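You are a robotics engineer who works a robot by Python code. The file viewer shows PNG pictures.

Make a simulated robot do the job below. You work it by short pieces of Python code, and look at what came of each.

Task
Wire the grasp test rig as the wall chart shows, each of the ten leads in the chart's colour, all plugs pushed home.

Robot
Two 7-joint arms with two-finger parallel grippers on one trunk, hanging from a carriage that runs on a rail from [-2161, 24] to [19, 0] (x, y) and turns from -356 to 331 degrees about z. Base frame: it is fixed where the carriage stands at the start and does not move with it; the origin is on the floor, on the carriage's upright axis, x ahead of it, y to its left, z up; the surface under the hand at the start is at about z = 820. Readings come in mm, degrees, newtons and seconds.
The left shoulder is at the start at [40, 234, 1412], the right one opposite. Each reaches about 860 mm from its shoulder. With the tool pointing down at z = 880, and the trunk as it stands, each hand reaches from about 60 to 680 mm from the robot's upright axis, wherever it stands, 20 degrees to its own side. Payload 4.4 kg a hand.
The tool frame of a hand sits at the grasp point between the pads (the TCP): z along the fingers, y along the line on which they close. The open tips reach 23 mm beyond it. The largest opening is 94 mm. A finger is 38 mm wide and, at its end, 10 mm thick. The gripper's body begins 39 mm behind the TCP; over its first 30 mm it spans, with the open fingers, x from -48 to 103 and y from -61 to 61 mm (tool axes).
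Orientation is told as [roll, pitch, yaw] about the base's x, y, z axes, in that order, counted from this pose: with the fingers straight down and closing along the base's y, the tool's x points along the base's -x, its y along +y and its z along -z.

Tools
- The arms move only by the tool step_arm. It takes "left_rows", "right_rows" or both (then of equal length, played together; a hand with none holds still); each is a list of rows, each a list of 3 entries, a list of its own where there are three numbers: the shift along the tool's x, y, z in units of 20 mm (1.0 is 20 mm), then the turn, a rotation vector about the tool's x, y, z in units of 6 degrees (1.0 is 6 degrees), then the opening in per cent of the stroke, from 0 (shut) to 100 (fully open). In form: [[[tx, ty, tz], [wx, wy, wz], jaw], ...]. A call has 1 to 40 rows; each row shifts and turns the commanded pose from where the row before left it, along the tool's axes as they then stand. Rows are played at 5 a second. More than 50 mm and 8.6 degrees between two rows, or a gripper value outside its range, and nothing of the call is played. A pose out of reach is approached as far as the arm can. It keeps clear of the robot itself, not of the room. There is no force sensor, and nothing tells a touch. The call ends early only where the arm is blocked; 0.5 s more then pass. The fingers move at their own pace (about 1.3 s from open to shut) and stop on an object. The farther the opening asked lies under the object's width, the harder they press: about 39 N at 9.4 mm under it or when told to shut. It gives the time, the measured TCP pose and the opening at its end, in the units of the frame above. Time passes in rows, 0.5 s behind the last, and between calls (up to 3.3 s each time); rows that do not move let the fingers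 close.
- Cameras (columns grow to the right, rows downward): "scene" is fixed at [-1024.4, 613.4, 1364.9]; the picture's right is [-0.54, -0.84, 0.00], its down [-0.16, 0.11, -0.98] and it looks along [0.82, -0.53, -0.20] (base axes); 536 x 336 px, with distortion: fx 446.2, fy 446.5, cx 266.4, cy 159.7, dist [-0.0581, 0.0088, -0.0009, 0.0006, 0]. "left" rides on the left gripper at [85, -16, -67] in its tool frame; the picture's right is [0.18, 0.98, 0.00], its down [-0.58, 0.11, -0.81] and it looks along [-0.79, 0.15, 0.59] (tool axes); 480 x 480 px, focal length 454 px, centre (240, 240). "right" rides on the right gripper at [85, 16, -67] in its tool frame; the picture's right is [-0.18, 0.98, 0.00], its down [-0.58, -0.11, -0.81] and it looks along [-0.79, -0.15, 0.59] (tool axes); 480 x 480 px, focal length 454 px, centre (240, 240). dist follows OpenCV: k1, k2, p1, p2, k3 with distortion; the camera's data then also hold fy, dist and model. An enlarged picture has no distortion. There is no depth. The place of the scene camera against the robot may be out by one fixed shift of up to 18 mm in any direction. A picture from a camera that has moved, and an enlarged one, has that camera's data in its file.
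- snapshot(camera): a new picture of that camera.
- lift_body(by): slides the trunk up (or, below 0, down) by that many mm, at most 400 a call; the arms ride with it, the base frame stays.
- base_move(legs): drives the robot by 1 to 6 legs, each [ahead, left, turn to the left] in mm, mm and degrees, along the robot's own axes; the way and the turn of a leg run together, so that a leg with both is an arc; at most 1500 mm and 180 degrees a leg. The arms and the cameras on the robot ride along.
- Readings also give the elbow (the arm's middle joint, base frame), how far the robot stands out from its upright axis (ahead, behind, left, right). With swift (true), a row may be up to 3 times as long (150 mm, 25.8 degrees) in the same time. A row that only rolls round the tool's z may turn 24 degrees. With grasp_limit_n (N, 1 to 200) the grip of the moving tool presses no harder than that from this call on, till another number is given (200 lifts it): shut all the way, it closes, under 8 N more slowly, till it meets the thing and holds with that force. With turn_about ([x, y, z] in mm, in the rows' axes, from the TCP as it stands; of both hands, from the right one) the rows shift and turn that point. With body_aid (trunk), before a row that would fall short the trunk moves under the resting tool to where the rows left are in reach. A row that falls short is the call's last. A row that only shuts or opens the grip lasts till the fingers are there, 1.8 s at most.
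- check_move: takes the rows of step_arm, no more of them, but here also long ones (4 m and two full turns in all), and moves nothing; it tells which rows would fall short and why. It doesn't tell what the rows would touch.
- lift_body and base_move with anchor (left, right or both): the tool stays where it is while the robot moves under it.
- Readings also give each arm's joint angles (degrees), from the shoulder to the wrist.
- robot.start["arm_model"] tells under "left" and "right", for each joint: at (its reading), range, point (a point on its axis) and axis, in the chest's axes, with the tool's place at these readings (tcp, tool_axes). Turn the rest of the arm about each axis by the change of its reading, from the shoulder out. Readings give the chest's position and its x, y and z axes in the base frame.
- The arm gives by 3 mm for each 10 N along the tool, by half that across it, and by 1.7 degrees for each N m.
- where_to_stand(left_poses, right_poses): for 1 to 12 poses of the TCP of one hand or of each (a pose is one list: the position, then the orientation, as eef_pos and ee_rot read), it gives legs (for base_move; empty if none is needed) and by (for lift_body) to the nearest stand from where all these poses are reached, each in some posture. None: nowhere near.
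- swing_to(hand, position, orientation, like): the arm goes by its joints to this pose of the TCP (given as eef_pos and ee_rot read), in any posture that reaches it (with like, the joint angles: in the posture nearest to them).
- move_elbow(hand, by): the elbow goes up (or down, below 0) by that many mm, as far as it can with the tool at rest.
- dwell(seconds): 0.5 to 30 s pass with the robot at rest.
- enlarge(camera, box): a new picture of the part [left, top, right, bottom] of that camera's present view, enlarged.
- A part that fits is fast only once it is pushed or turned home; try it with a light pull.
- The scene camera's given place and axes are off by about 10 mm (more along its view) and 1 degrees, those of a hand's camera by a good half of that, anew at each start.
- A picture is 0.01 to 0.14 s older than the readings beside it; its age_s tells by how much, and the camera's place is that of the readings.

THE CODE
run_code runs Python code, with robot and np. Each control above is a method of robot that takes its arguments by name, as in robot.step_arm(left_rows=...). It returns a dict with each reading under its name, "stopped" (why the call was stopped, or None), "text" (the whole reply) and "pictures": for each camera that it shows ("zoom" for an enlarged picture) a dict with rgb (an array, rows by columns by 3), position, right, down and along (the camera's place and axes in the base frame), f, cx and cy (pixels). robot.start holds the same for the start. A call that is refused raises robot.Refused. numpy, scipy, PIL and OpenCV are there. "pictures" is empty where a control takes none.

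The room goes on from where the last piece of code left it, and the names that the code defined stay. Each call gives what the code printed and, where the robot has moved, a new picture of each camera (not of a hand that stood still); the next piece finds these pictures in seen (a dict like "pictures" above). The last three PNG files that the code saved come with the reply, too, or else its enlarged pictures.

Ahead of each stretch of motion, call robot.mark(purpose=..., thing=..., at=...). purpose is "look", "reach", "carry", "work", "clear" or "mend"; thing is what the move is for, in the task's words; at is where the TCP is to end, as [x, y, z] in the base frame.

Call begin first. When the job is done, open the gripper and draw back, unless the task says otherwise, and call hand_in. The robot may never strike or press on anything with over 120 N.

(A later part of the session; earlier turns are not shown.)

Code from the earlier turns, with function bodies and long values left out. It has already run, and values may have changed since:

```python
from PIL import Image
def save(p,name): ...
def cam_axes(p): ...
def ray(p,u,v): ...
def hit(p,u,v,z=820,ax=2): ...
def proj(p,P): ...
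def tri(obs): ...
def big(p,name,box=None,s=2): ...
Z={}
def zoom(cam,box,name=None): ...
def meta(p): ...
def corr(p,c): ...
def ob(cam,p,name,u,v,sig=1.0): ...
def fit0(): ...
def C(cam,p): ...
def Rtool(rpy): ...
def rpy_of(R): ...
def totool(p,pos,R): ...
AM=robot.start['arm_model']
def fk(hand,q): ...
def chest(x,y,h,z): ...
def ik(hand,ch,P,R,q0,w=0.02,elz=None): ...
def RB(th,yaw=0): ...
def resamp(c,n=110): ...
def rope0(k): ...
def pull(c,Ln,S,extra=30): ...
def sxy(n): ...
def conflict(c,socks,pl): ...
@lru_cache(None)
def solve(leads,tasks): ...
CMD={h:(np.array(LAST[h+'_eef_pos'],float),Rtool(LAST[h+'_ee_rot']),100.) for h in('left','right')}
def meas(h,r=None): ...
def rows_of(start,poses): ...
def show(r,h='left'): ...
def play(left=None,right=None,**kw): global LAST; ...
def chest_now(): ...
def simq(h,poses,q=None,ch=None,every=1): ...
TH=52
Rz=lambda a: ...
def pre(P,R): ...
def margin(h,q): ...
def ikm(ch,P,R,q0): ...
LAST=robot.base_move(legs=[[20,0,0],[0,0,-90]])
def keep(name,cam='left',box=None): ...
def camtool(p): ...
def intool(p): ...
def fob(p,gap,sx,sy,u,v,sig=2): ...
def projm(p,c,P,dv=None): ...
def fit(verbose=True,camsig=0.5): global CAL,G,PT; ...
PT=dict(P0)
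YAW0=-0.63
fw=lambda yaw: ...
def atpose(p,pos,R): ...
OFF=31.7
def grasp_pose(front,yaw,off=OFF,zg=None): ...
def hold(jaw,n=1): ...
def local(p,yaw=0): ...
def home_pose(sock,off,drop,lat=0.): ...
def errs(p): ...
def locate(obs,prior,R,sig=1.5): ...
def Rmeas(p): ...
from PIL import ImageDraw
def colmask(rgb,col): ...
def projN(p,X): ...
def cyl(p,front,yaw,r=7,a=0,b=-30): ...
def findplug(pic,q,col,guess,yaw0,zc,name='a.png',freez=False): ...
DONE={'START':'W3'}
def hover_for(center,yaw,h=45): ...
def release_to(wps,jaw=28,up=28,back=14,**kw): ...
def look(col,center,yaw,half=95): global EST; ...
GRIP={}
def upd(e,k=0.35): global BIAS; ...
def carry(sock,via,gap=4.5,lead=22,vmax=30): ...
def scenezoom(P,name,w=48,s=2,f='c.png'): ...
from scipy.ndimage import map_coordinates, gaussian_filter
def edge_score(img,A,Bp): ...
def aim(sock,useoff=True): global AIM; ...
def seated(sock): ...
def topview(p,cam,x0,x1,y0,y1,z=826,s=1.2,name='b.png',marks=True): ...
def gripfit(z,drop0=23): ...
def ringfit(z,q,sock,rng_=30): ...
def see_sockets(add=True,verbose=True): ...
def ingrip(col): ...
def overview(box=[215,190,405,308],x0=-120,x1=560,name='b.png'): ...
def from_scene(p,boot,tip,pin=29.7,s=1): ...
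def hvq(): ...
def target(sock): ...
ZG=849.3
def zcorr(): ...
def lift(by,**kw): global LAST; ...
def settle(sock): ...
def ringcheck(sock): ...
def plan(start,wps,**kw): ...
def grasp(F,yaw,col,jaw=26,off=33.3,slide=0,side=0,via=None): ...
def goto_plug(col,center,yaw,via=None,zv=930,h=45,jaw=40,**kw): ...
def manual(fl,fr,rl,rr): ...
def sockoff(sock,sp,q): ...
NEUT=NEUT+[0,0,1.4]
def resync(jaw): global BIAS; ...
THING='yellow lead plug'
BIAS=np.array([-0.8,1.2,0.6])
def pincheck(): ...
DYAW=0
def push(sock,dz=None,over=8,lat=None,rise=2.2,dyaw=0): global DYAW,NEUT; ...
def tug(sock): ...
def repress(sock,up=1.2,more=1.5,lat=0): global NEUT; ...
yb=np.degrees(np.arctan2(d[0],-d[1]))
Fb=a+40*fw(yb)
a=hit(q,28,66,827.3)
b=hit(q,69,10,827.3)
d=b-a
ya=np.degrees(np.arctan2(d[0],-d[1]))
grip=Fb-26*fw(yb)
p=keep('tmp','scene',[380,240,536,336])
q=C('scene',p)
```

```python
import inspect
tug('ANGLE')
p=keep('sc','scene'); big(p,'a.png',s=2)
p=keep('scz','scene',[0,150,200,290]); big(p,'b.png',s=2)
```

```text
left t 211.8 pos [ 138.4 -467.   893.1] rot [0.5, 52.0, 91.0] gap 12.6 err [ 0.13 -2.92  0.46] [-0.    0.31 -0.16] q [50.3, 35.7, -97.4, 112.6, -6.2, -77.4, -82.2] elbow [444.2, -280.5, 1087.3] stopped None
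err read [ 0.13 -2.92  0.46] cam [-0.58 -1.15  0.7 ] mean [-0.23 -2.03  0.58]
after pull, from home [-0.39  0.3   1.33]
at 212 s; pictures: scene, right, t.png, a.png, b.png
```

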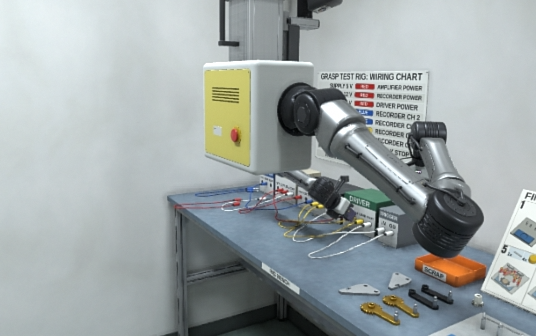

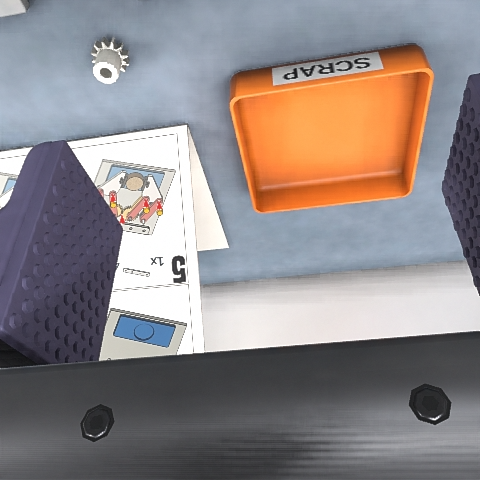

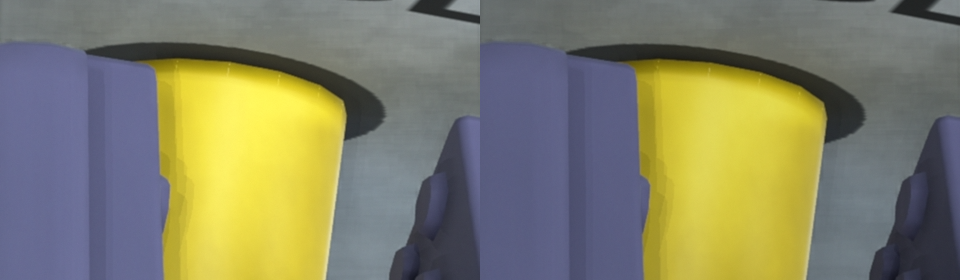

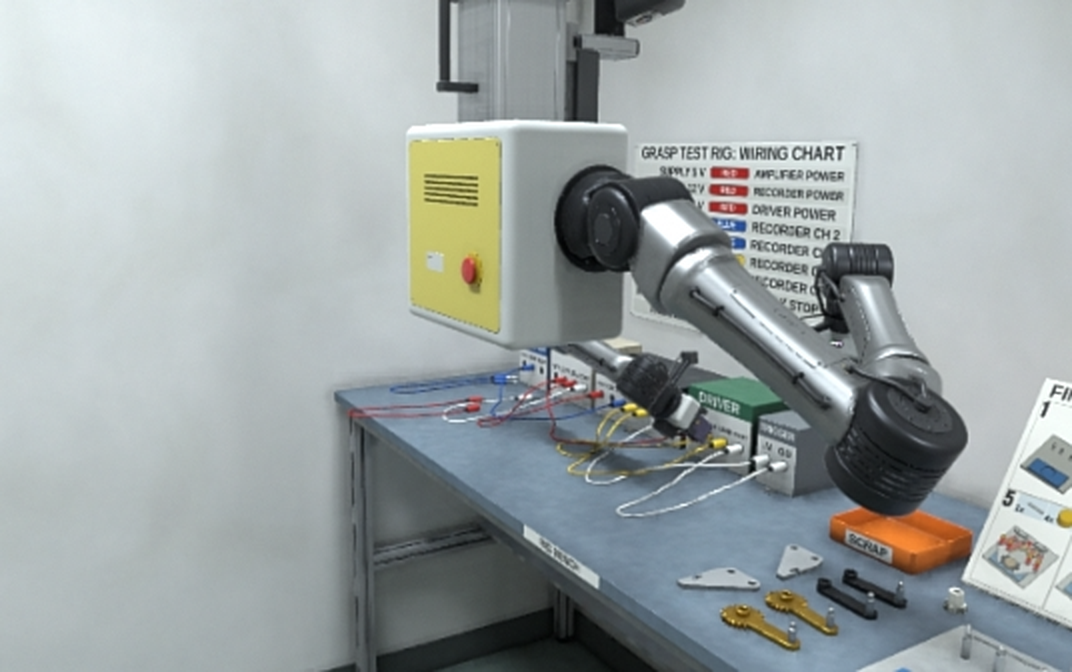

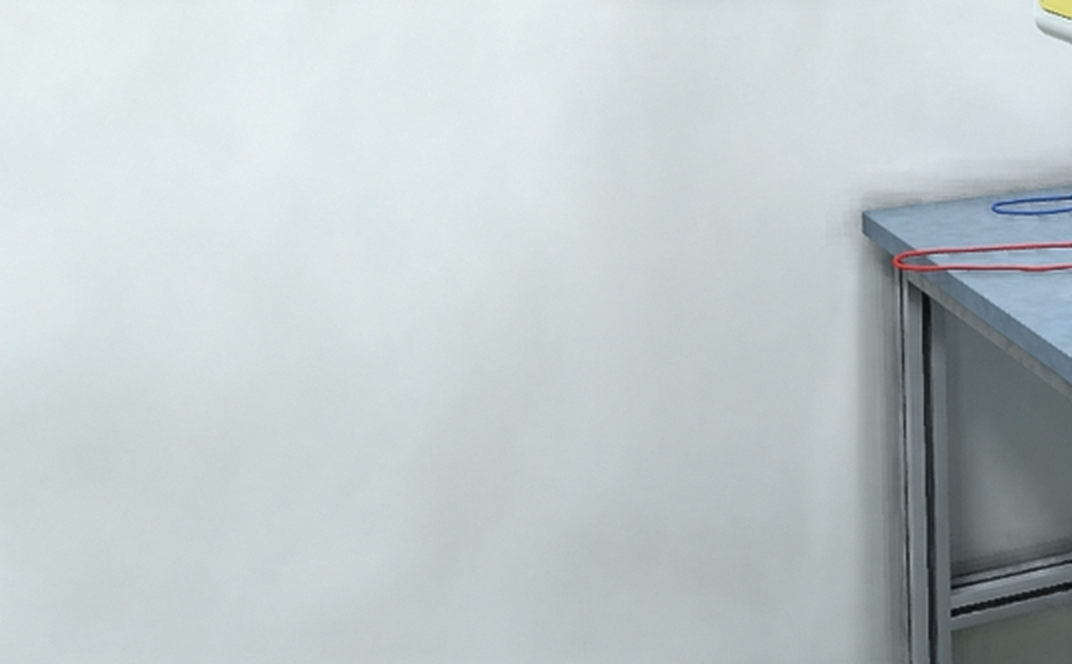

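```python
p=keep('scz','scene',[170,165,300,235]); big(p,'a.png',s=2)
topview(p,'scene',450,950,-540,-60,s=1.6,name='b.png')
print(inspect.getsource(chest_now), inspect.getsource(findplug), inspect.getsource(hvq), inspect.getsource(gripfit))
print(ZG,OFF,BIAS, LAST['chest position'])
```

```text
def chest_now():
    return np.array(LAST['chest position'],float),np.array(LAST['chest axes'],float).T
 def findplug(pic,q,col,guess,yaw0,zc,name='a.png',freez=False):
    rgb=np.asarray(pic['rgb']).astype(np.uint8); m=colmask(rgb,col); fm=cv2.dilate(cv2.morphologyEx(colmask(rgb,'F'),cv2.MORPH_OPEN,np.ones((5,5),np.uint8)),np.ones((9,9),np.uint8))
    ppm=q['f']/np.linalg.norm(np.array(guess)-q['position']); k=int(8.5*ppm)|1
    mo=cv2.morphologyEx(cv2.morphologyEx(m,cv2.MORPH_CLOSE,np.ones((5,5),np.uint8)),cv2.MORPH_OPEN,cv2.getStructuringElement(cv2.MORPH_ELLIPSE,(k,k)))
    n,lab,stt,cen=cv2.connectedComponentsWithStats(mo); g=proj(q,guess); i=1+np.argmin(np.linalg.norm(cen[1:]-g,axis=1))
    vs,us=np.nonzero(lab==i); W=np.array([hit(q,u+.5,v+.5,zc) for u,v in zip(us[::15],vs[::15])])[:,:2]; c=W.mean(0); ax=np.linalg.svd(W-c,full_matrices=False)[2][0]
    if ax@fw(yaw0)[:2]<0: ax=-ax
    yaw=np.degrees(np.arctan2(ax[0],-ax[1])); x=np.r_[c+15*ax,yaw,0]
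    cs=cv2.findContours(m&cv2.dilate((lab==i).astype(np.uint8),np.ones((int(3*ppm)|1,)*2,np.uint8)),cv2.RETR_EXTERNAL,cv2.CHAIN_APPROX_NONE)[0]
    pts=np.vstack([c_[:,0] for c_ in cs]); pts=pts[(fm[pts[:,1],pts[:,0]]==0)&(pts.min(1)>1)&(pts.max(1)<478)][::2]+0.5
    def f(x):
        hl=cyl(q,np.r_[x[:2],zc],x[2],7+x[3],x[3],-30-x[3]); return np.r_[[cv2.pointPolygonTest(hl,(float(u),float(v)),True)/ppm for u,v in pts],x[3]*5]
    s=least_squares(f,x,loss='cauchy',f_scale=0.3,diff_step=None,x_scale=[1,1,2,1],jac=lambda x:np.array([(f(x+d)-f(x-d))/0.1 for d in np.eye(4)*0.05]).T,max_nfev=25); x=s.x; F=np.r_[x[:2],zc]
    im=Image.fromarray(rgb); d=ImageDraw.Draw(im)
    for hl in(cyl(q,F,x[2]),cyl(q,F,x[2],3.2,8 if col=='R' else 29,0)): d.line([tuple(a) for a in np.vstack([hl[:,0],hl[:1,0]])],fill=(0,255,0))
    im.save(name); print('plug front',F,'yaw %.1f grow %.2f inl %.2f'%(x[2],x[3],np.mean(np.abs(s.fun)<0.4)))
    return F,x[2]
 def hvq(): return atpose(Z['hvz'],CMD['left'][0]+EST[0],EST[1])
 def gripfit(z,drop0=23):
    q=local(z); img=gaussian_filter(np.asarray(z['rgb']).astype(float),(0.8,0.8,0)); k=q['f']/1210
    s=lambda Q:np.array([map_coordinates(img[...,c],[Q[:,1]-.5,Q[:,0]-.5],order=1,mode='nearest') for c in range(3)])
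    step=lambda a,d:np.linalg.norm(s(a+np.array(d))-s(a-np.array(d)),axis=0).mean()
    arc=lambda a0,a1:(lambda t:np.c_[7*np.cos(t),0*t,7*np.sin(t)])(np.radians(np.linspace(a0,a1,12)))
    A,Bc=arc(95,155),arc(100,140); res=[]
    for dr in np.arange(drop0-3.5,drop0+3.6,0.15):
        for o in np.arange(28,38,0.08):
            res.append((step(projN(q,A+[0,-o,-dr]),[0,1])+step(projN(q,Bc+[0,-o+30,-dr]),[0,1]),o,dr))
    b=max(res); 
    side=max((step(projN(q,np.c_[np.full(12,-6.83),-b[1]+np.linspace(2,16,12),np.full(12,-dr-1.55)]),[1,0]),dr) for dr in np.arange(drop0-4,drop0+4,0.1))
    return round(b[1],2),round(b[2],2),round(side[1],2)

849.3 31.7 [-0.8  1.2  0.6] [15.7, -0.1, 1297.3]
at 212 s; pictures: a.png, b.png
```

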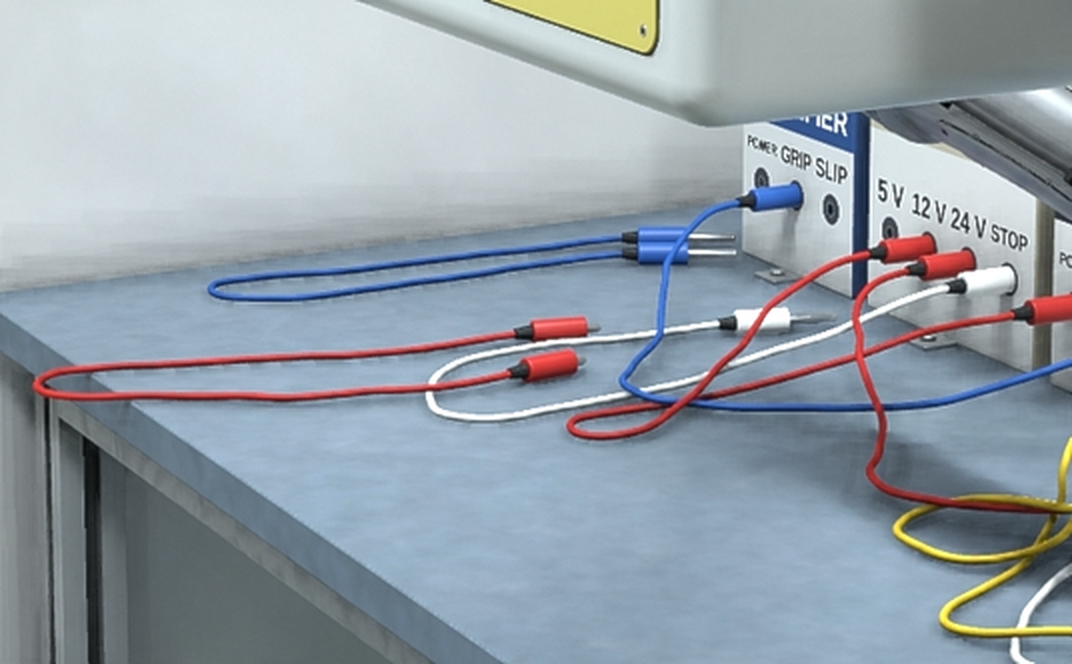

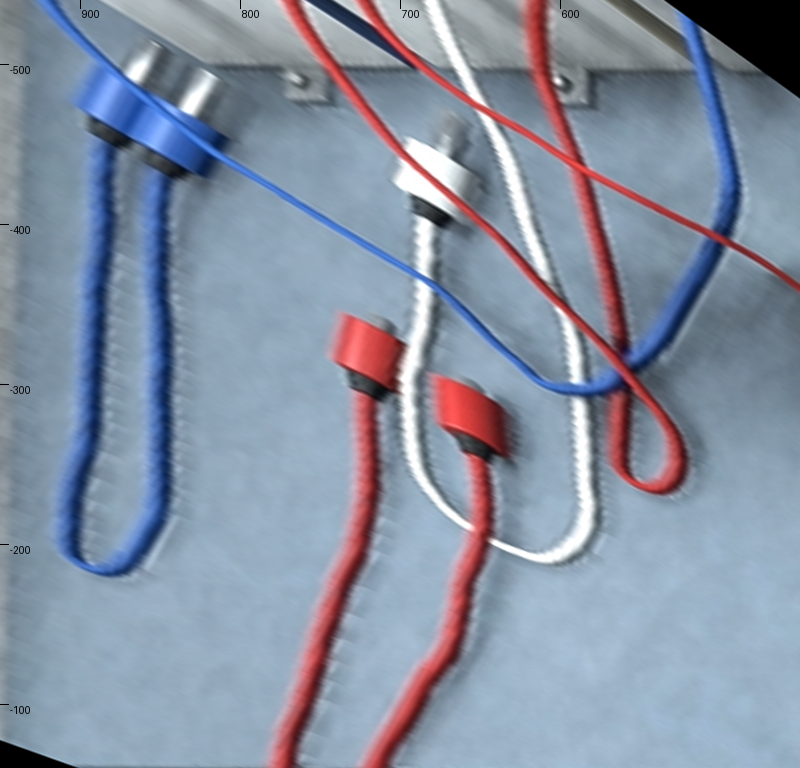

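```python
FB=np.array([828.3,-465.8,827.3]); pyaw=-28.6; hy=-10
gp=FB-26*fw(pyaw); gp[2]=849.5
DROP=152
hv=gp+[0,0,45+DROP]-4*fw(hy)
wps=[(np.array([380,-420,1000.]),RB(TH,YAW0),34,42,80),(hv-BIAS,RB(TH,hy),34,42)]
ps=release_to(wps,acc=10)
print(len(ps),gp,hv)
q=simq('left',ps,every=3)
c,Rc=chest_now()
for hy_ in(-8,-10,-12,-14):
    qq,e,pts=ik('left',(c-[0,0,DROP],Rc),gp,RB(TH,hy_),q,w=0.02); print(hy_,qq.round(0),round(e,1),pts[3].round(0))
print(AM['left']['range'])
r=robot.check_move(left_rows=rows_of(CMD['left'],ps+[(gp+[0,0,DROP],RB(TH,hy),34)])); print(r['text'])
```

```text
24 [ 840.75 -442.97  849.5 ] [ 841.44 -439.03 1046.5 ]
0 [ 138. -464.  893.] [ 50.  36. -97. 113.  -6. -78. -82.] 0.0 [ 445. -283. 1088.]
3 [ 150. -449.  924.] [ 52.  39. -97. 120.  -5. -82. -84.] 0.0 [ 463. -279. 1102.]
6 [ 253. -436.  958.] [ 54.  57. -97. 129.  -4. -72. -85.] 0.0 [ 550. -220. 1162.]
9 [ 368. -424.  993.] [ 58.  78. -97. 131.  -1. -52. -88.] 0.0 [ 610. -127. 1236.]
12 [ 488. -425. 1011.] [ 60.  92. -95. 121.   5. -27. -97.] 0.0 [ 626.  -53. 1284.]
15 [ 609. -430. 1023.] [  30.   97.  -66.  103.   29.   -3. -119.] 0.4 [ 626.  -40. 1317.]
18 [ 729. -435. 1035.] [ -9.  96. -31.  77.   5.  22. -94.] 0.1 [ 624.  -67. 1319.]
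21 [ 824. -439. 1044.] [ 21.  78. -31.  44. -40.  51. -76.] 0.1 [ 614.  -96. 1222.]
23 [ 842. -440. 1046.] [ 33.  74. -33.  32. -47.  59. -78.] 0.0 [ 606. -125. 1210.]
-8 [ 35.  69. -33.  25. -47.  57. -83.] 0.0 [ 593. -145. 1035.]
-10 [ 40.  67. -34.  19. -50.  62. -86.] 0.0 [ 587. -163. 1036.]
-12 [ 47.  64. -36.  11. -52.  67. -91.] 1.7 [ 579. -187. 1041.]
-14 [ 47.  64. -36.  10. -52.  68. -92.] 5.0 [ 579. -187. 1041.]
[[-66.0, 170.0], [-23.0, 147.0], [-147.0, 147.0], [2.0, 144.0], [-164.0, 164.0], [-115.0, 115.0], [-172.0, 172.0]]
every row is in reach
at 212 s; pictures: scene
```

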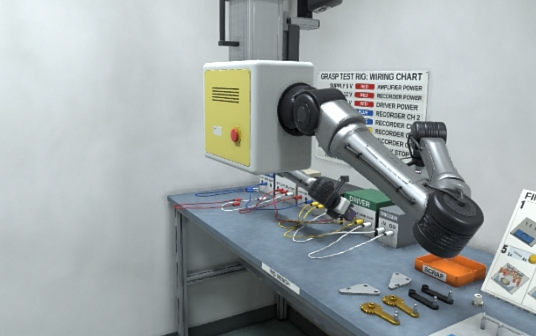

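```python
sp=keep('sc','scene'); q=C('scene',sp)
print('card bottom-left',hit(q,482,290,820.3))
rp=robot.snapshot(camera='right')['pictures']['right']
for uv in[(188,125),(228,248),(107,70),(20,150)]: print(uv,hit(rp,*uv,820.3))
B=hit(q,482,290,820.3)
# top corner: same x as the bottom corner
d=hit(q,523,189,820.3) ; v=hit(q,523,189,1000)-q['position']; t=(B[0]-q['position'][0])/v[0]; print('card top-left',q['position']+t*v)
c,Rc=chest_now(); p,r,pts=fk('right',np.array(LAST['right_joint angles'])); print((pts@Rc.T+c-[0,0,DROP]).round(0), rp['position'])
for hy_ in(-10,-13,-16,-20):
  for D in (150,175,200):
    ps2=ps+[(gp+[0,0,D],RB(TH,hy_),34)]
    r=robot.check_move(left_rows=rows_of(CMD['left'],ps2)); print(hy_,D,r['text'][:150].replace('\n',' '))
```

```text
card bottom-left [-404.75 -468.41  820.3 ]
(188, 125) [-400.37 -466.28  820.3 ]
(228, 248) [-402.78 -659.42  820.3 ]
(107, 70) [-449.21 -401.52  820.3 ]
(20, 150) [-565.07 -466.86  820.3 ]
card top-left [-404.75 -617.17 1083.25]
[[-145.  -41. 1145.]
 [-218.  -41. 1145.]
 [-316.  -47. 1090.]
 [-542.  -90.  961.]
 [-482. -174.  996.]
 [-322. -296. 1087.]
 [-322. -296. 1032.]] [-307.6 -212.2 1144.1]
-10 150 every row is in reach
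-10 175 every row is in reach
-10 200 every row is in reach
-13 150 left hand would fall short: row 25 (row 25: the arm is stretched; short by 10.0 mm and 1.0 degrees; the last pose is in reach with the trunk moved by 
-13 175 every row is in reach
-13 200 every row is in reach
-16 150 left hand would fall short: row 25 (row 25: the arm is stretched; short by 20.0 mm and 3.0 degrees; the last pose is in reach with the trunk moved by 
-16 175 left hand would fall short: row 25 (row 25: the arm is stretched; short by 6.0 mm and 1.0 degrees; the last pose is in reach with the trunk moved by -
-16 200 every row is in reach
-20 150 left hand would fall short: row 25 (row 25: the arm is stretched; short by 28.0 mm and 6.0 degrees; the last pose is in reach with the trunk moved by 
-20 175 left hand would fall short: row 25 (row 25: the arm is stretched; short by 11.0 mm and 5.0 degrees; the last pose is in reach with the trunk moved by 
-20 200 left hand would fall short: row 25 (row 25: the arm is stretched; short by 2.0 mm and 4.0 degrees; the last pose is in reach with the trunk moved by -
at 212 s; pictures: scene
```

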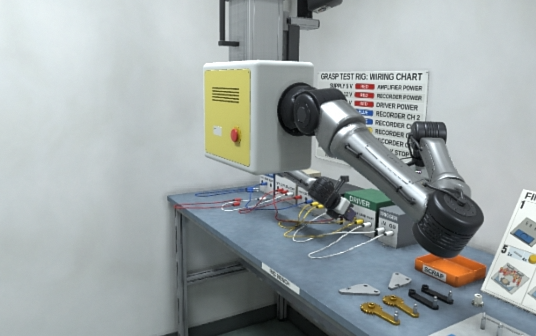

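```python
THING='blue lead'
hy=-13; DROP=160
gp=FB-8*fw(pyaw)-25.3*fw(hy); gp[2]=849.5
hv=gp+[0,0,48+DROP]-4*fw(hy)
wps=[(np.array([380,-420,1005.]),RB(TH,YAW0),38,42,80),(hv-BIAS,RB(TH,hy),38,42)]
ps=release_to(wps,acc=10)
r=robot.check_move(left_rows=rows_of(CMD['left'],ps+[(gp+[0,0,DROP],RB(TH,hy),38)])); print(gp,r['text'])
if 'every row' in r['text']:
    robot.mark(purpose='reach',thing=THING,at=(hv-[0,0,DROP]).tolist())
    play(left=ps)
    if not LAST['stopped']:
        lift(-DROP)
        print(LAST['right_eef_pos'],LAST['right_elbow'])
        F,yw=look('B',FB-15*fw(pyaw),pyaw)
```

```text
[ 837.82 -434.12  849.5 ] every row is in reach
left t 218.8 pos [ 838.5 -432.7 1057.8] rot [0.2, 52.0, 77.2] gap 35.5 err [-1.02 -1.27  0.9 ] [0.03 0.12 0.04] q [31.9, 75.5, -32.1, 34.1, -45.6, 61.1, -79.3] elbow [607.5, -119.2, 1216.7] stopped None
left t 221.3 pos [ 839.6 -434.6  900.5] rot [0.1, 52.1, 77.2] gap 35.5 err [ 0.08 -3.17  3.6 ] [-0.08  0.08  0.12] q [31.2, 75.0, -29.3, 33.9, -47.8, 61.7, -78.8] elbow [606.1, -118.6, 1053.5] stopped None
[14.6, -0.2, 1137.3] [-274.0, 496.0] moved [   1.1   -1.9 -157.3]
[-322.0, -296.3, 916.2] [-543.1, -89.9, 953.0]
err read [ 0.08 -3.17  3.6 ] cam [-2.04 -2.45  2.99] mean [-0.98 -2.81  3.29]
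plug front [ 828.66 -466.95  827.3 ] yaw -28.9 grow -0.11 inl 0.95
at 221 s; pictures: scene, right, left, a.png
```

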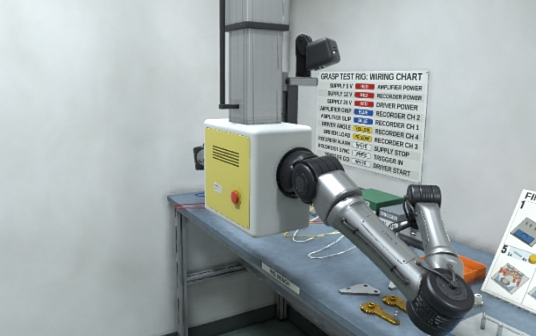

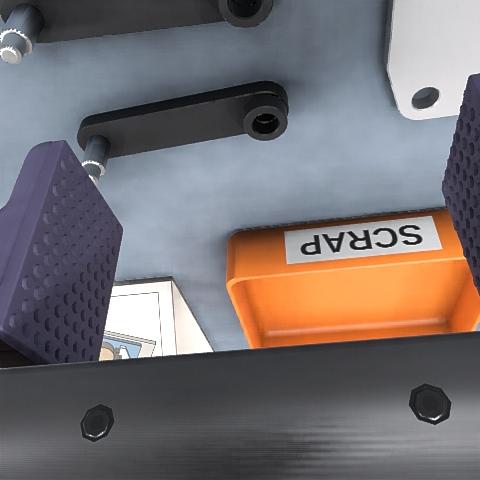

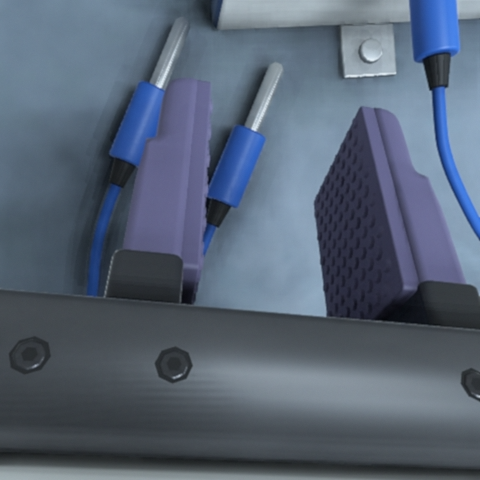

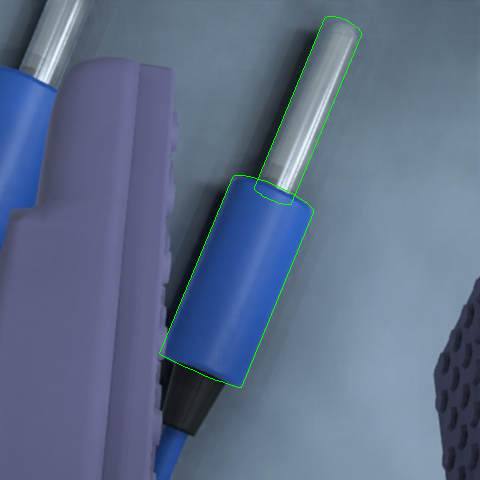

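```python
BIAS=np.array([-0.9,-2.3,3.0])
gp=F-8*fw(yw)-25.3*fw(hy); gp[2]=849.3; g=gp-BIAS; R=RB(TH,hy)
ps=plan(CMD['left'],[(g+[0,0,20],R,38,16,8),(g,R,38,10)],acc=8)+[(g,R,0)]
r=robot.check_move(left_rows=rows_of(CMD['left'],ps)); print(gp,r['text'])
if 'every row' in r['text']:
    robot.mark(purpose='reach',thing=THING,at=gp.tolist())
    play(left=ps); print(ingrip('B'))
```

```text
[ 838.22 -435.3   849.3 ] every row is in reach
left t 223.7 pos [ 839.2 -433.9  849.7] rot [-0.1, 52.3, 77.0] gap 12.2 err [ 0.08 -0.9   3.4 ] [-0.31  0.01  0.08] q [38.0, 67.6, -30.6, 20.5, -51.1, 65.0, -87.3] elbow [590.0, -155.7, 1030.3] stopped None
err read [ 0.08 -0.9   3.4 ] cam [ 0.24 -0.87  3.66] mean [ 0.16 -0.88  3.53]
{'off': 36.32, 'drop': 21.0, 'col': 'B', 'pin': 29.7, 'gap': 12.2, 'side': 22.2}
True
at 224 s; pictures: scene, left, b.png
```

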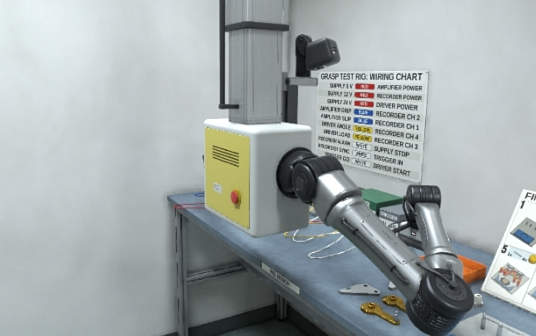

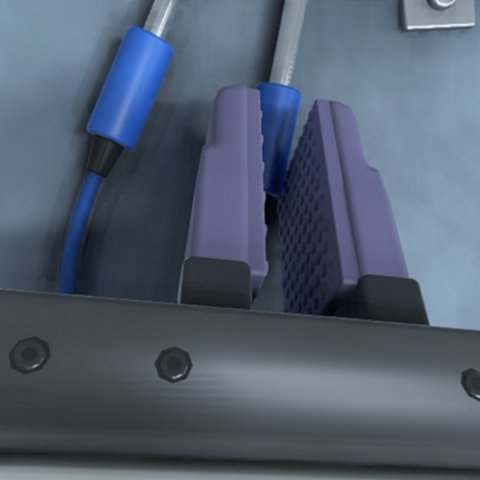

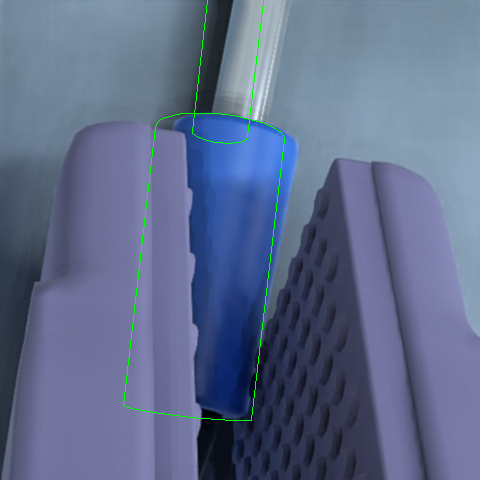

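```python
robot.mark(purpose='carry',thing=THING+' to CH1',at=(meas('left')[0]+[0,0,160]).tolist())
lift(160)
ingrip('B'); Image.open('b.png').save('a.png'); pincheck()
p=keep('scz','scene',[170,150,300,235]); big(p,'c.png',s=2)
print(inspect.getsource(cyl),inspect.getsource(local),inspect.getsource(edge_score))
```

```text
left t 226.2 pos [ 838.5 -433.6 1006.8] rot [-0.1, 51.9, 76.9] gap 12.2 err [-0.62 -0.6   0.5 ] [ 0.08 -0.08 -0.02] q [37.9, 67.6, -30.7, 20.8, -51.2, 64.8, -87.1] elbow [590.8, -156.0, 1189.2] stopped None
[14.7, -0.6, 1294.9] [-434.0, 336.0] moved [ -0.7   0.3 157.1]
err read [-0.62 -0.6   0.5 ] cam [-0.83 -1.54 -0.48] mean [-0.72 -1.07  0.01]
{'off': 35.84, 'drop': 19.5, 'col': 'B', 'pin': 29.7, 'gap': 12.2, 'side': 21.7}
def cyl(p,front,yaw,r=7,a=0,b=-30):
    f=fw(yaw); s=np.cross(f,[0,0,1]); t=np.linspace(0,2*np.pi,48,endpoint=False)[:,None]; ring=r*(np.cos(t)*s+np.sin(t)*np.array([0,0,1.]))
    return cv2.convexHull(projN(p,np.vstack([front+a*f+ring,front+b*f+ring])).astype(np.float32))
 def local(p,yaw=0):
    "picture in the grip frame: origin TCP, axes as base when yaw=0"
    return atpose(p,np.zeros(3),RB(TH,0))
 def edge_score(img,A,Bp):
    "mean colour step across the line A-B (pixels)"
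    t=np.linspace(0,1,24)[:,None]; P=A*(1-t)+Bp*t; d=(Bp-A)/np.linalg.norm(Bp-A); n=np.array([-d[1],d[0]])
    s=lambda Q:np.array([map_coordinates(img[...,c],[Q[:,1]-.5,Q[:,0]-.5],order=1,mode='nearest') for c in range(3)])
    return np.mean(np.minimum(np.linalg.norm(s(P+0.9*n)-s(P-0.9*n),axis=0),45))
at 226 s; pictures: scene, right, left, a.png, b.png, c.png
```

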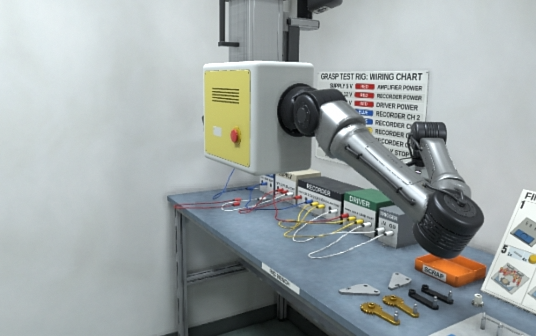

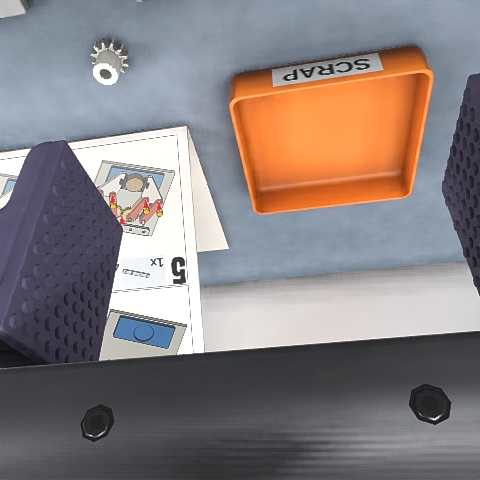

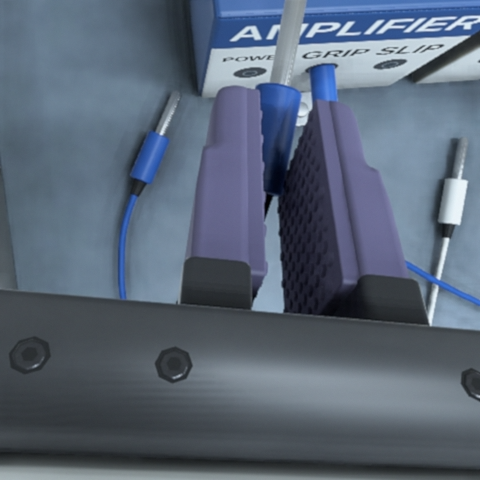

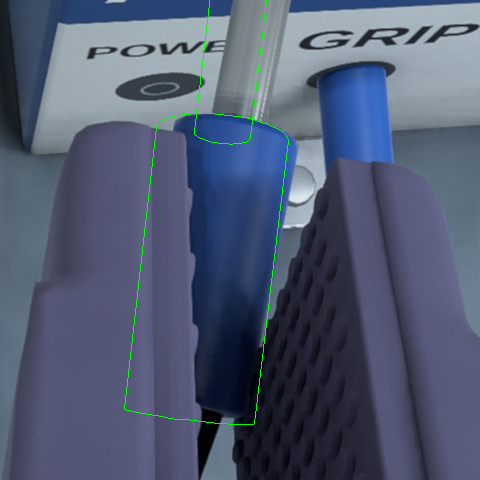

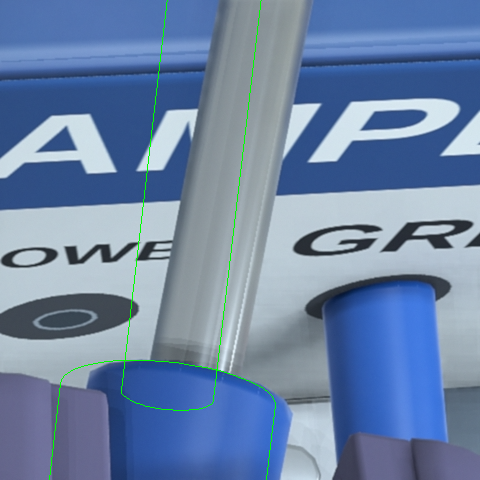

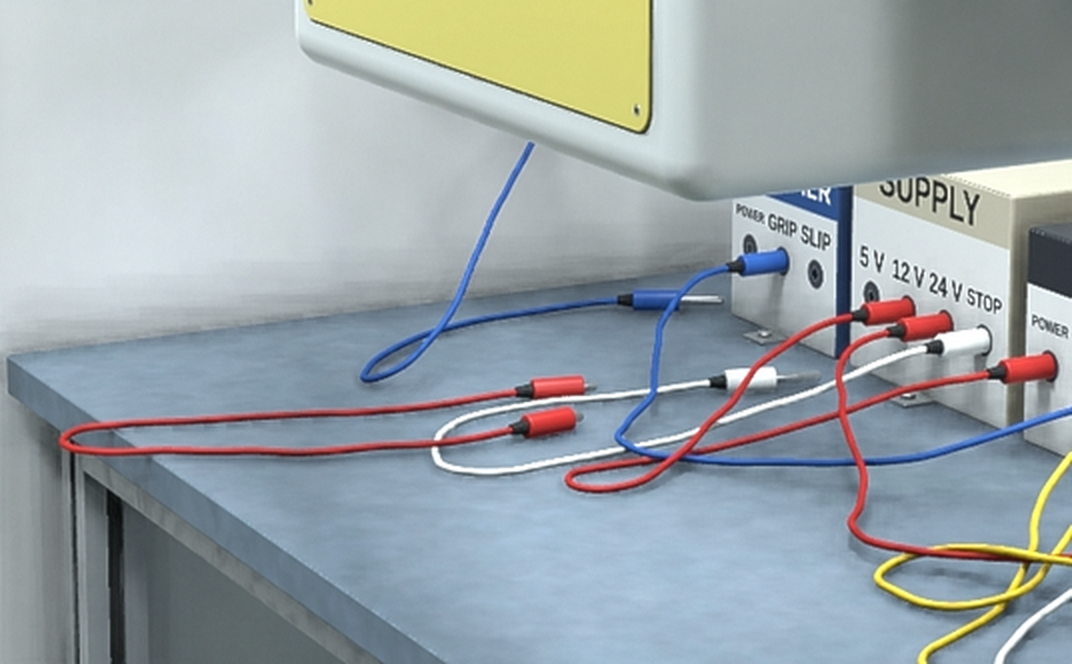

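```python
def skewfit(drop=22.4,names=('gz','pz'),x0=(0,35,0)):
    ims=[(local(Z[n]),gaussian_filter(np.asarray(Z[n]['rgb']).astype(float),(0.8,0.8,0))) for n in names]
    def pts(x,q):
        f=fw(x[2]); s=np.cross([0,0,1],f); up=np.array([0,0,1.]); F=np.array([x[0],-x[1],-drop]); out=[]
        v=F-q['position']; v-=f*(v@f); v/=np.linalg.norm(v); n=np.cross(f,v); n*=np.sign(n[0]); D=np.linalg.norm(np.cross(F-q['position'],f))
        for sg in(1,-1):
            e=3.0*(sg*n*np.sqrt(1-(3/D)**2)-v*3/D); out.append((F+e+np.linspace(5,26,16)[:,None]*f,(1,0),1))
        e=6.9*(-n*np.sqrt(1-(7/D)**2)-v*7/D); out.append((F+e-np.linspace(2,10,10)[:,None]*f,(1,0),0.7))
        t=np.radians(np.linspace(60,150,16))[:,None]; out.append((F+7*(np.cos(t)*s*np.sign(s[0])+np.sin(t)*up),(0,1),1.2))
        return out
    def sc(x):
        tot=0
        for q,img in ims:
            for P,d,w in pts(x,q):
                U=projN(q,P); U=U[(U.min(1)>3)&(U.max(1)<477)]
                if len(U)<3: continue
                g=lambda Q:np.array([map_coordinates(img[...,c],[Q[:,1]-.5,Q[:,0]-.5],order=1,mode='nearest') for c in range(3)])
                tot+=w*np.minimum(np.linalg.norm(g(U+1.5*np.array(d))-g(U-1.5*np.array(d)),axis=0),40).mean()
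        return tot
    from scipy.optimize import minimize
    c=max((sc((a,o,y)),a,o,y) for a in x0[0]+np.arange(-3,3.1,0.3) for y in x0[2]+np.arange(-7,7.1,1) for o in [x0[1]])
    c=max((sc((c[1],o,c[3])),c[1],o,c[3]) for o in np.arange(30,39,0.15))
    x=minimize(lambda x:-sc(x),c[1:],method='Nelder-Mead',options=dict(initial_simplex=np.array(c[1:])+np.vstack([np.zeros(3),np.diag([.2,.2,.5])]))).x
    outs=[]
    for n,(q,img) in zip(names,ims):
        im=Image.fromarray(np.asarray(Z[n]['rgb']).astype(np.uint8)); d=ImageDraw.Draw(im); Fq=np.array([x[0],-x[1],-drop])
        for hl in(cyl(q,Fq,x[2]),cyl(q,Fq,x[2],3.0,28,0)): d.line([tuple(a) for a in np.vstack([hl[:,0],hl[:1,0]])],fill=(0,255,0))
        outs.append(np.asarray(im))
    Image.fromarray(np.hstack(outs)).save('a.png'); print('drop',drop,'front x %.2f off %.2f yaw %.2f score %.0f'%(*x,sc(x))); return x
for dr in(21,24,22.4): X=skewfit(dr,x0=(-1.5,36,-3))
```

```text
drop 21 front x -1.67 off 36.30 yaw -4.46 score 303
drop 24 front x -2.34 off 37.24 yaw -4.29 score 293
drop 22.4 front x -1.96 off 36.75 yaw -4.45 score 298
at 226 s; pictures: a.png
```

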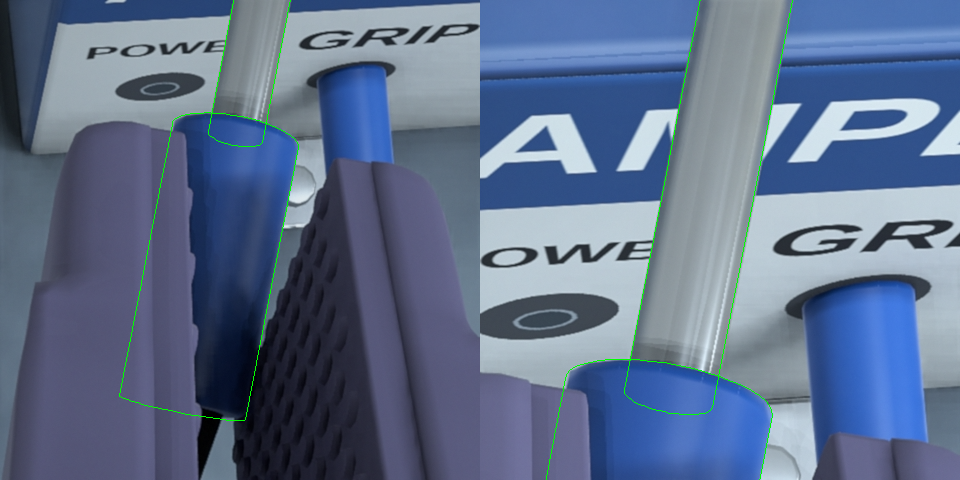

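```python
def target(sock):
    hy_=GRIP.get('hy',0); f=fw(YAW0+hy_); s=np.cross([0,0,1],f)
    return PT[sock]-GRIP['off']*f-GRIP.get('lat',0)*s+0.4*fw(YAW0)+[0,0,GRIP['drop']+0.45]
def carry(sock,via,gap=4.5,lead=22,vmax=30):
    T=target(sock)-(GRIP['pin']+gap)*fw(YAW0)-BIAS; R=RB(TH,YAW0+GRIP.get('hy',0))
    robot.mark(purpose='carry',thing=THING+' to '+sock,at=T.tolist())
    play(left=plan(CMD['left'],via+[(T-lead*fw(YAW0),R,0,vmax,18),(T,R,0,12)],acc=9,vmax=vmax))
    return aim(sock)
print(np.cross([0,0,1],fw(0)))
GRIP.update(off=36.75,drop=22.4,lat=-1.96,hy=4.4)
BIAS=np.array([-0.8,0.3,0.3])
print(target('CH1'),PT['CH1'])
R1_=RB(TH,-6); R2_=RB(TH,YAW0+4.4)
via=[(np.array([740,-370,1025.]),R1_,0,32,60),(np.array([470,-370,1015.]),R2_,0,32,70)]
T=target('CH1')-34.2*fw(YAW0)-BIAS
ps=plan(CMD['left'],via+[(T-22*fw(YAW0),R2_,0,30,18),(T,R2_,0,12)],acc=9,vmax=30)
r=robot.check_move(left_rows=rows_of(CMD['left'],ps)); print(len(ps),r['text'])
if 'every row' in r['text']:
    carry('CH1',via)
    p=keep('scz','scene',[170,165,300,235]); big(p,'b.png',s=2)
    keep('gz','left',[190,40,370,220]); keep('pz','left',[235,0,345,110]); X=skewfit(22.4,x0=(-2,36.7,-4))
```

```text
[ 1.  0. -0.]
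[ 442.87 -468.28  892.39] [ 443.33 -504.67  869.54]
21 every row is in reach
left t 232.3 pos [ 444.2 -435.9  893.4] rot [0.3, 52.0, 93.9] gap 12.2 err [ 0.16 -1.52  1.31] [-0.01  0.18 -0.11] q [72.5, 72.3, -126.7, 111.9, -20.7, -43.4, -61.0] elbow [598.6, -162.3, 1235.4] stopped None
err read [ 0.16 -1.52  1.31] cam [-0.57 -2.1   2.43] mean [-0.21 -1.81  1.87]
aim lat 0.62 togo 32.10 dz(read) 1.57 dz(scene) 1.52 tilt 0.0 ring offset [0.  0.4] 46
drop 22.4 front x -1.86 off 36.83 yaw -3.63 score 262
at 232 s; pictures: scene, left, c.png, b.png, a.png
```

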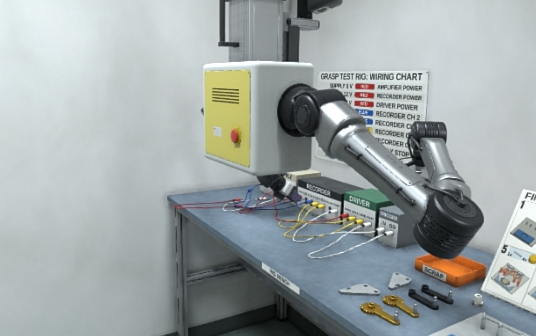

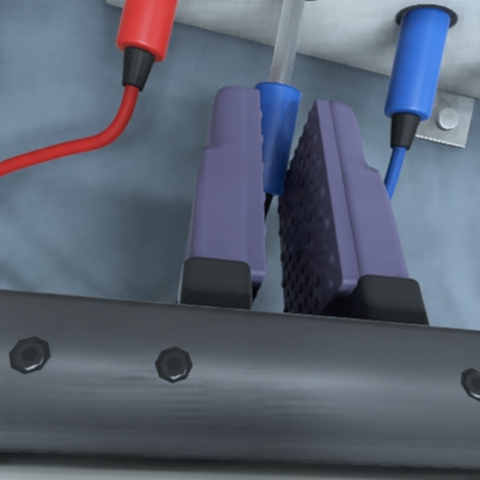

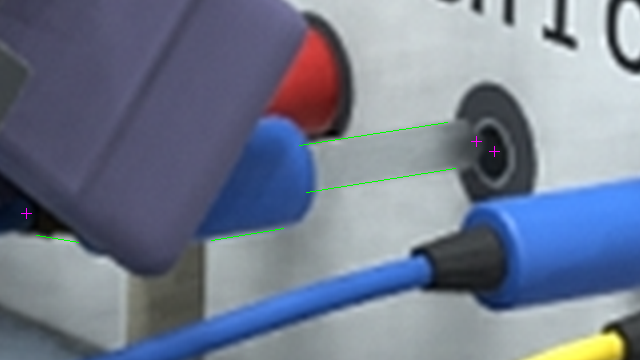

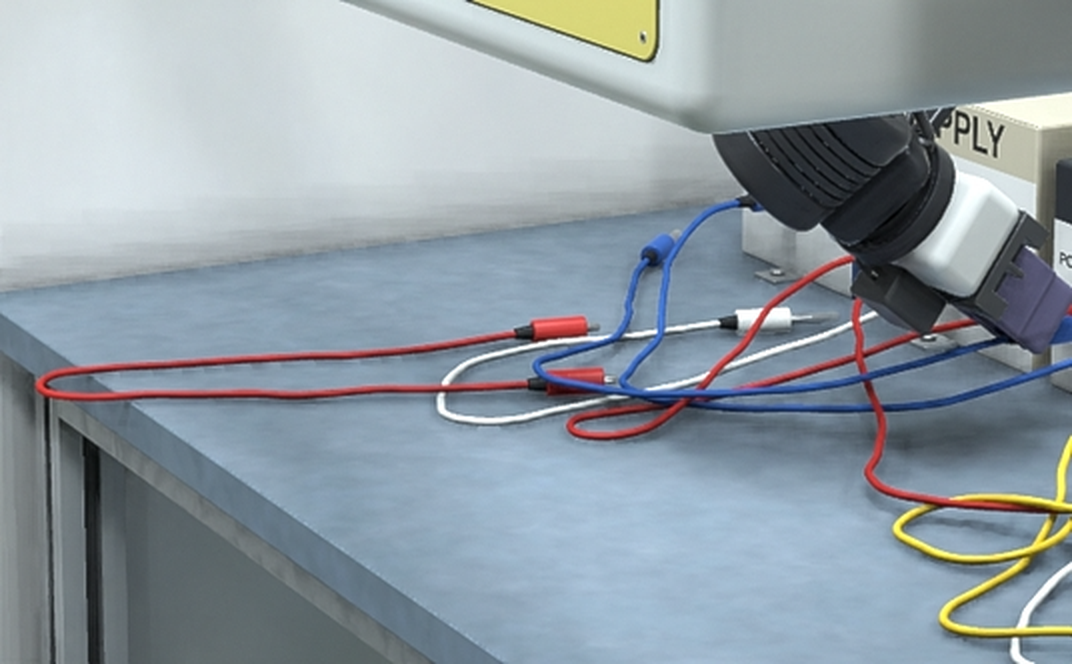

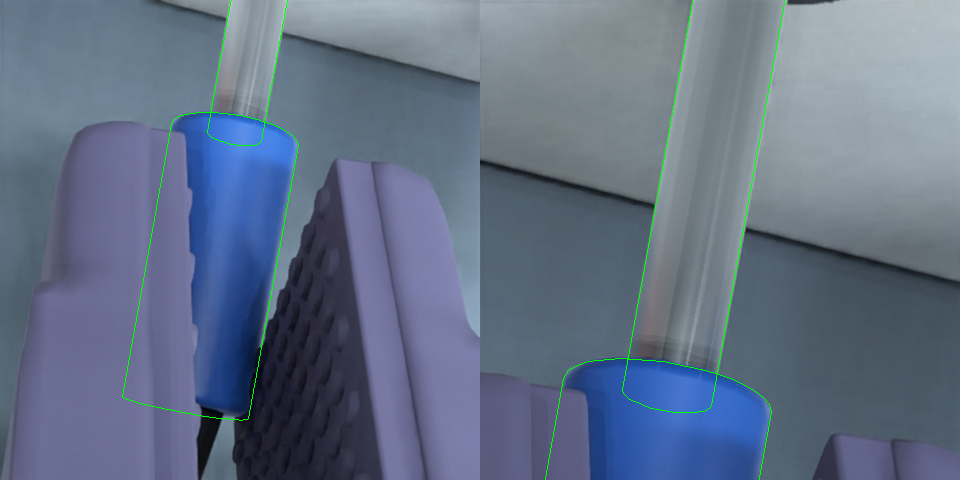

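```python
GRIP.update(off=36.83,lat=-1.86)
aim('CH1'); print(rpy_of(Rmeas(Z['aim'])), rpy_of(CMD['left'][1]))
l=ringcheck('CH2'); print(zcorr())
z=Z['rz']; qz=atpose(z,AIM['pos'],Rmeas(Z['aim'])); im=Image.fromarray(np.asarray(z['rgb']).astype(np.uint8)); d=ImageDraw.Draw(im)
for hl in (cyl(qz,PT['CH2'],YAW0),cyl(qz,PT['CH2'],YAW0,9.3,0,0.1)): d.line([tuple(a) for a in np.vstack([hl[:,0],hl[:1,0]])],fill=(0,255,0))
im.save('a.png')
```

```text
err read [ 0.16 -1.52  1.31] cam [-0.57 -2.1   2.43] mean [-0.21 -1.81  1.87]
aim lat 0.72 togo 32.02 dz(read) 1.57 dz(scene) 1.52 tilt 0.0 ring offset [0.  0.4] 46
[ 0.31 51.93 93.81] [ 0.   52.   93.77]
ring seen at [-0.82 -0.69  0.  ] score 40 scale 1.01 -> lat 1.54 togo 32.72
0.40172724984138636
at 232 s; pictures: c.png, a.png
```

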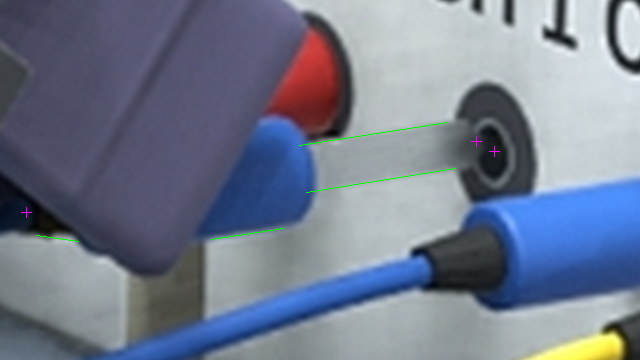

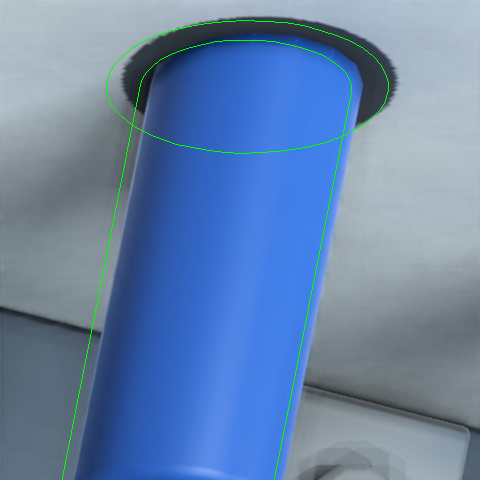

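```python
d=push('CH1',dz=0.55,lat=0.85,dyaw=3.7)
```

```text
left t 234.6 pos [ 442.8 -468.3  892.1] rot [-0.2, 51.9, 93.1] gap 12.3 err [ 0.05  6.09 -1.84] [ 1.2  -0.06  0.19] q [73.6, 68.8, -125.5, 107.4, -17.0, -41.2, -62.5] elbow [590.1, -185.2, 1234.5] stopped None
err read [ 0.05  6.09 -1.84] cam [-2.63  7.37 -1.23] mean [-1.29  6.73 -1.54]
from home [-1.3   0.54  0.01] give 8.5
at 235 s; pictures: scene, left, a.png, c.png
```

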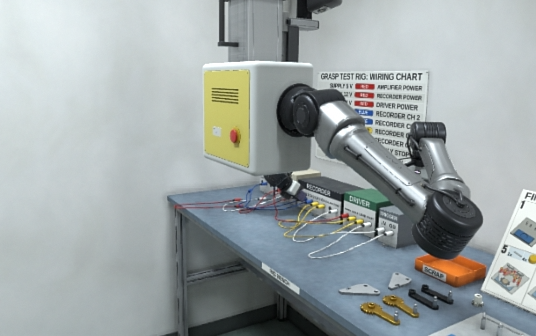

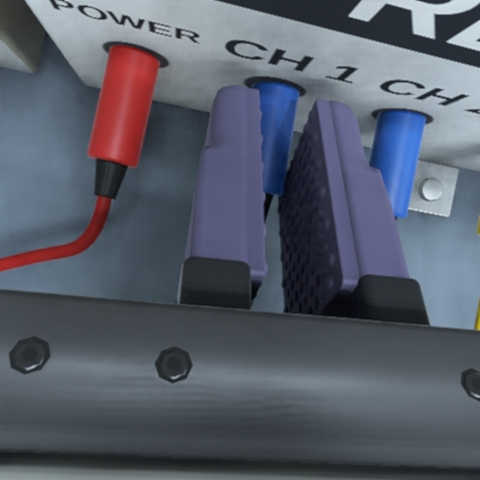

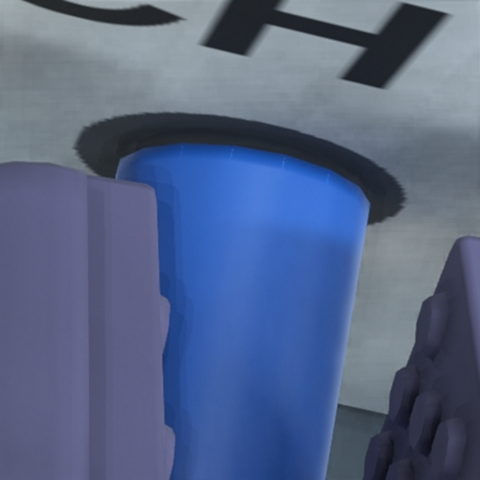

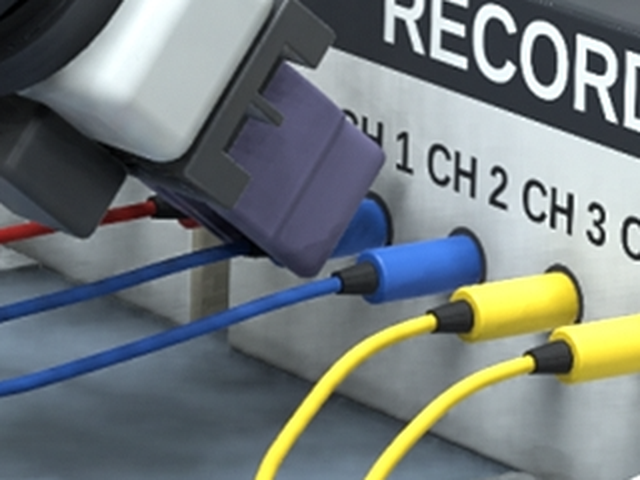

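```python
d=repress('CH1',up=1.2,more=1.5)
```

```text
left t 235.4 pos [ 441.6 -468.9  892.9] rot [-0.2, 51.9, 93.0] gap 12.3 err [-1.14  6.99 -2.62] [ 1.2  -0.06  0.09] q [73.7, 68.8, -125.4, 107.3, -16.8, -40.9, -62.7] elbow [590.1, -185.2, 1234.5] stopped None
err read [-1.14  6.99 -2.62] cam [-0.91  7.48 -1.1 ] mean [-1.02  7.24 -1.86]
from home [-1.05 -0.45  1.27] give 9.0
at 235 s; pictures: scene, a.png, c.png
```

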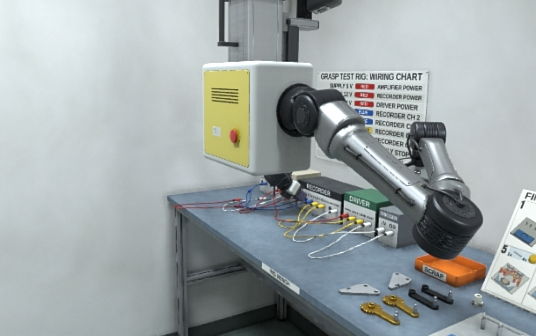

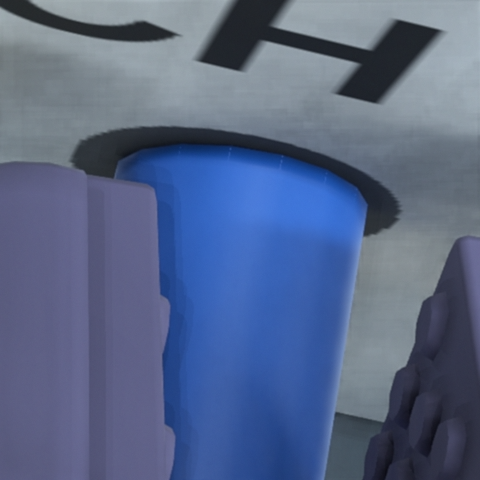

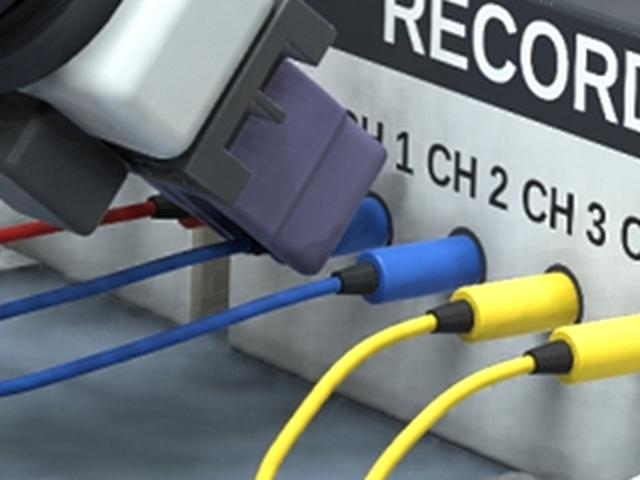

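```python
tug('CH1'); DONE['CH1']='B1'
p=keep('scz','scene',[228,178,272,206]); big(p,'a.png',s=2)
p2=keep('scz2','scene',[170,165,300,235]); topview(p2,'scene',450,950,-540,-60,s=1.6,name='b.png')
```

```text
left t 236.1 pos [ 441.6 -468.8  893. ] rot [0.0, 52.2, 93.2] gap 12.3 err [-1.27 -5.41  0.18] [-0.2  -0.01  0.13] q [73.0, 69.1, -125.0, 107.7, -17.8, -41.2, -62.1] elbow [591.6, -180.3, 1230.8] stopped None
err read [-1.27 -5.41  0.18] cam [-1.47 -3.31  1.61] mean [-1.37 -4.36  0.89]
after pull, from home [-1.26  0.45  1.32]
at 236 s; pictures: scene, t.png, a.png, b.png
```

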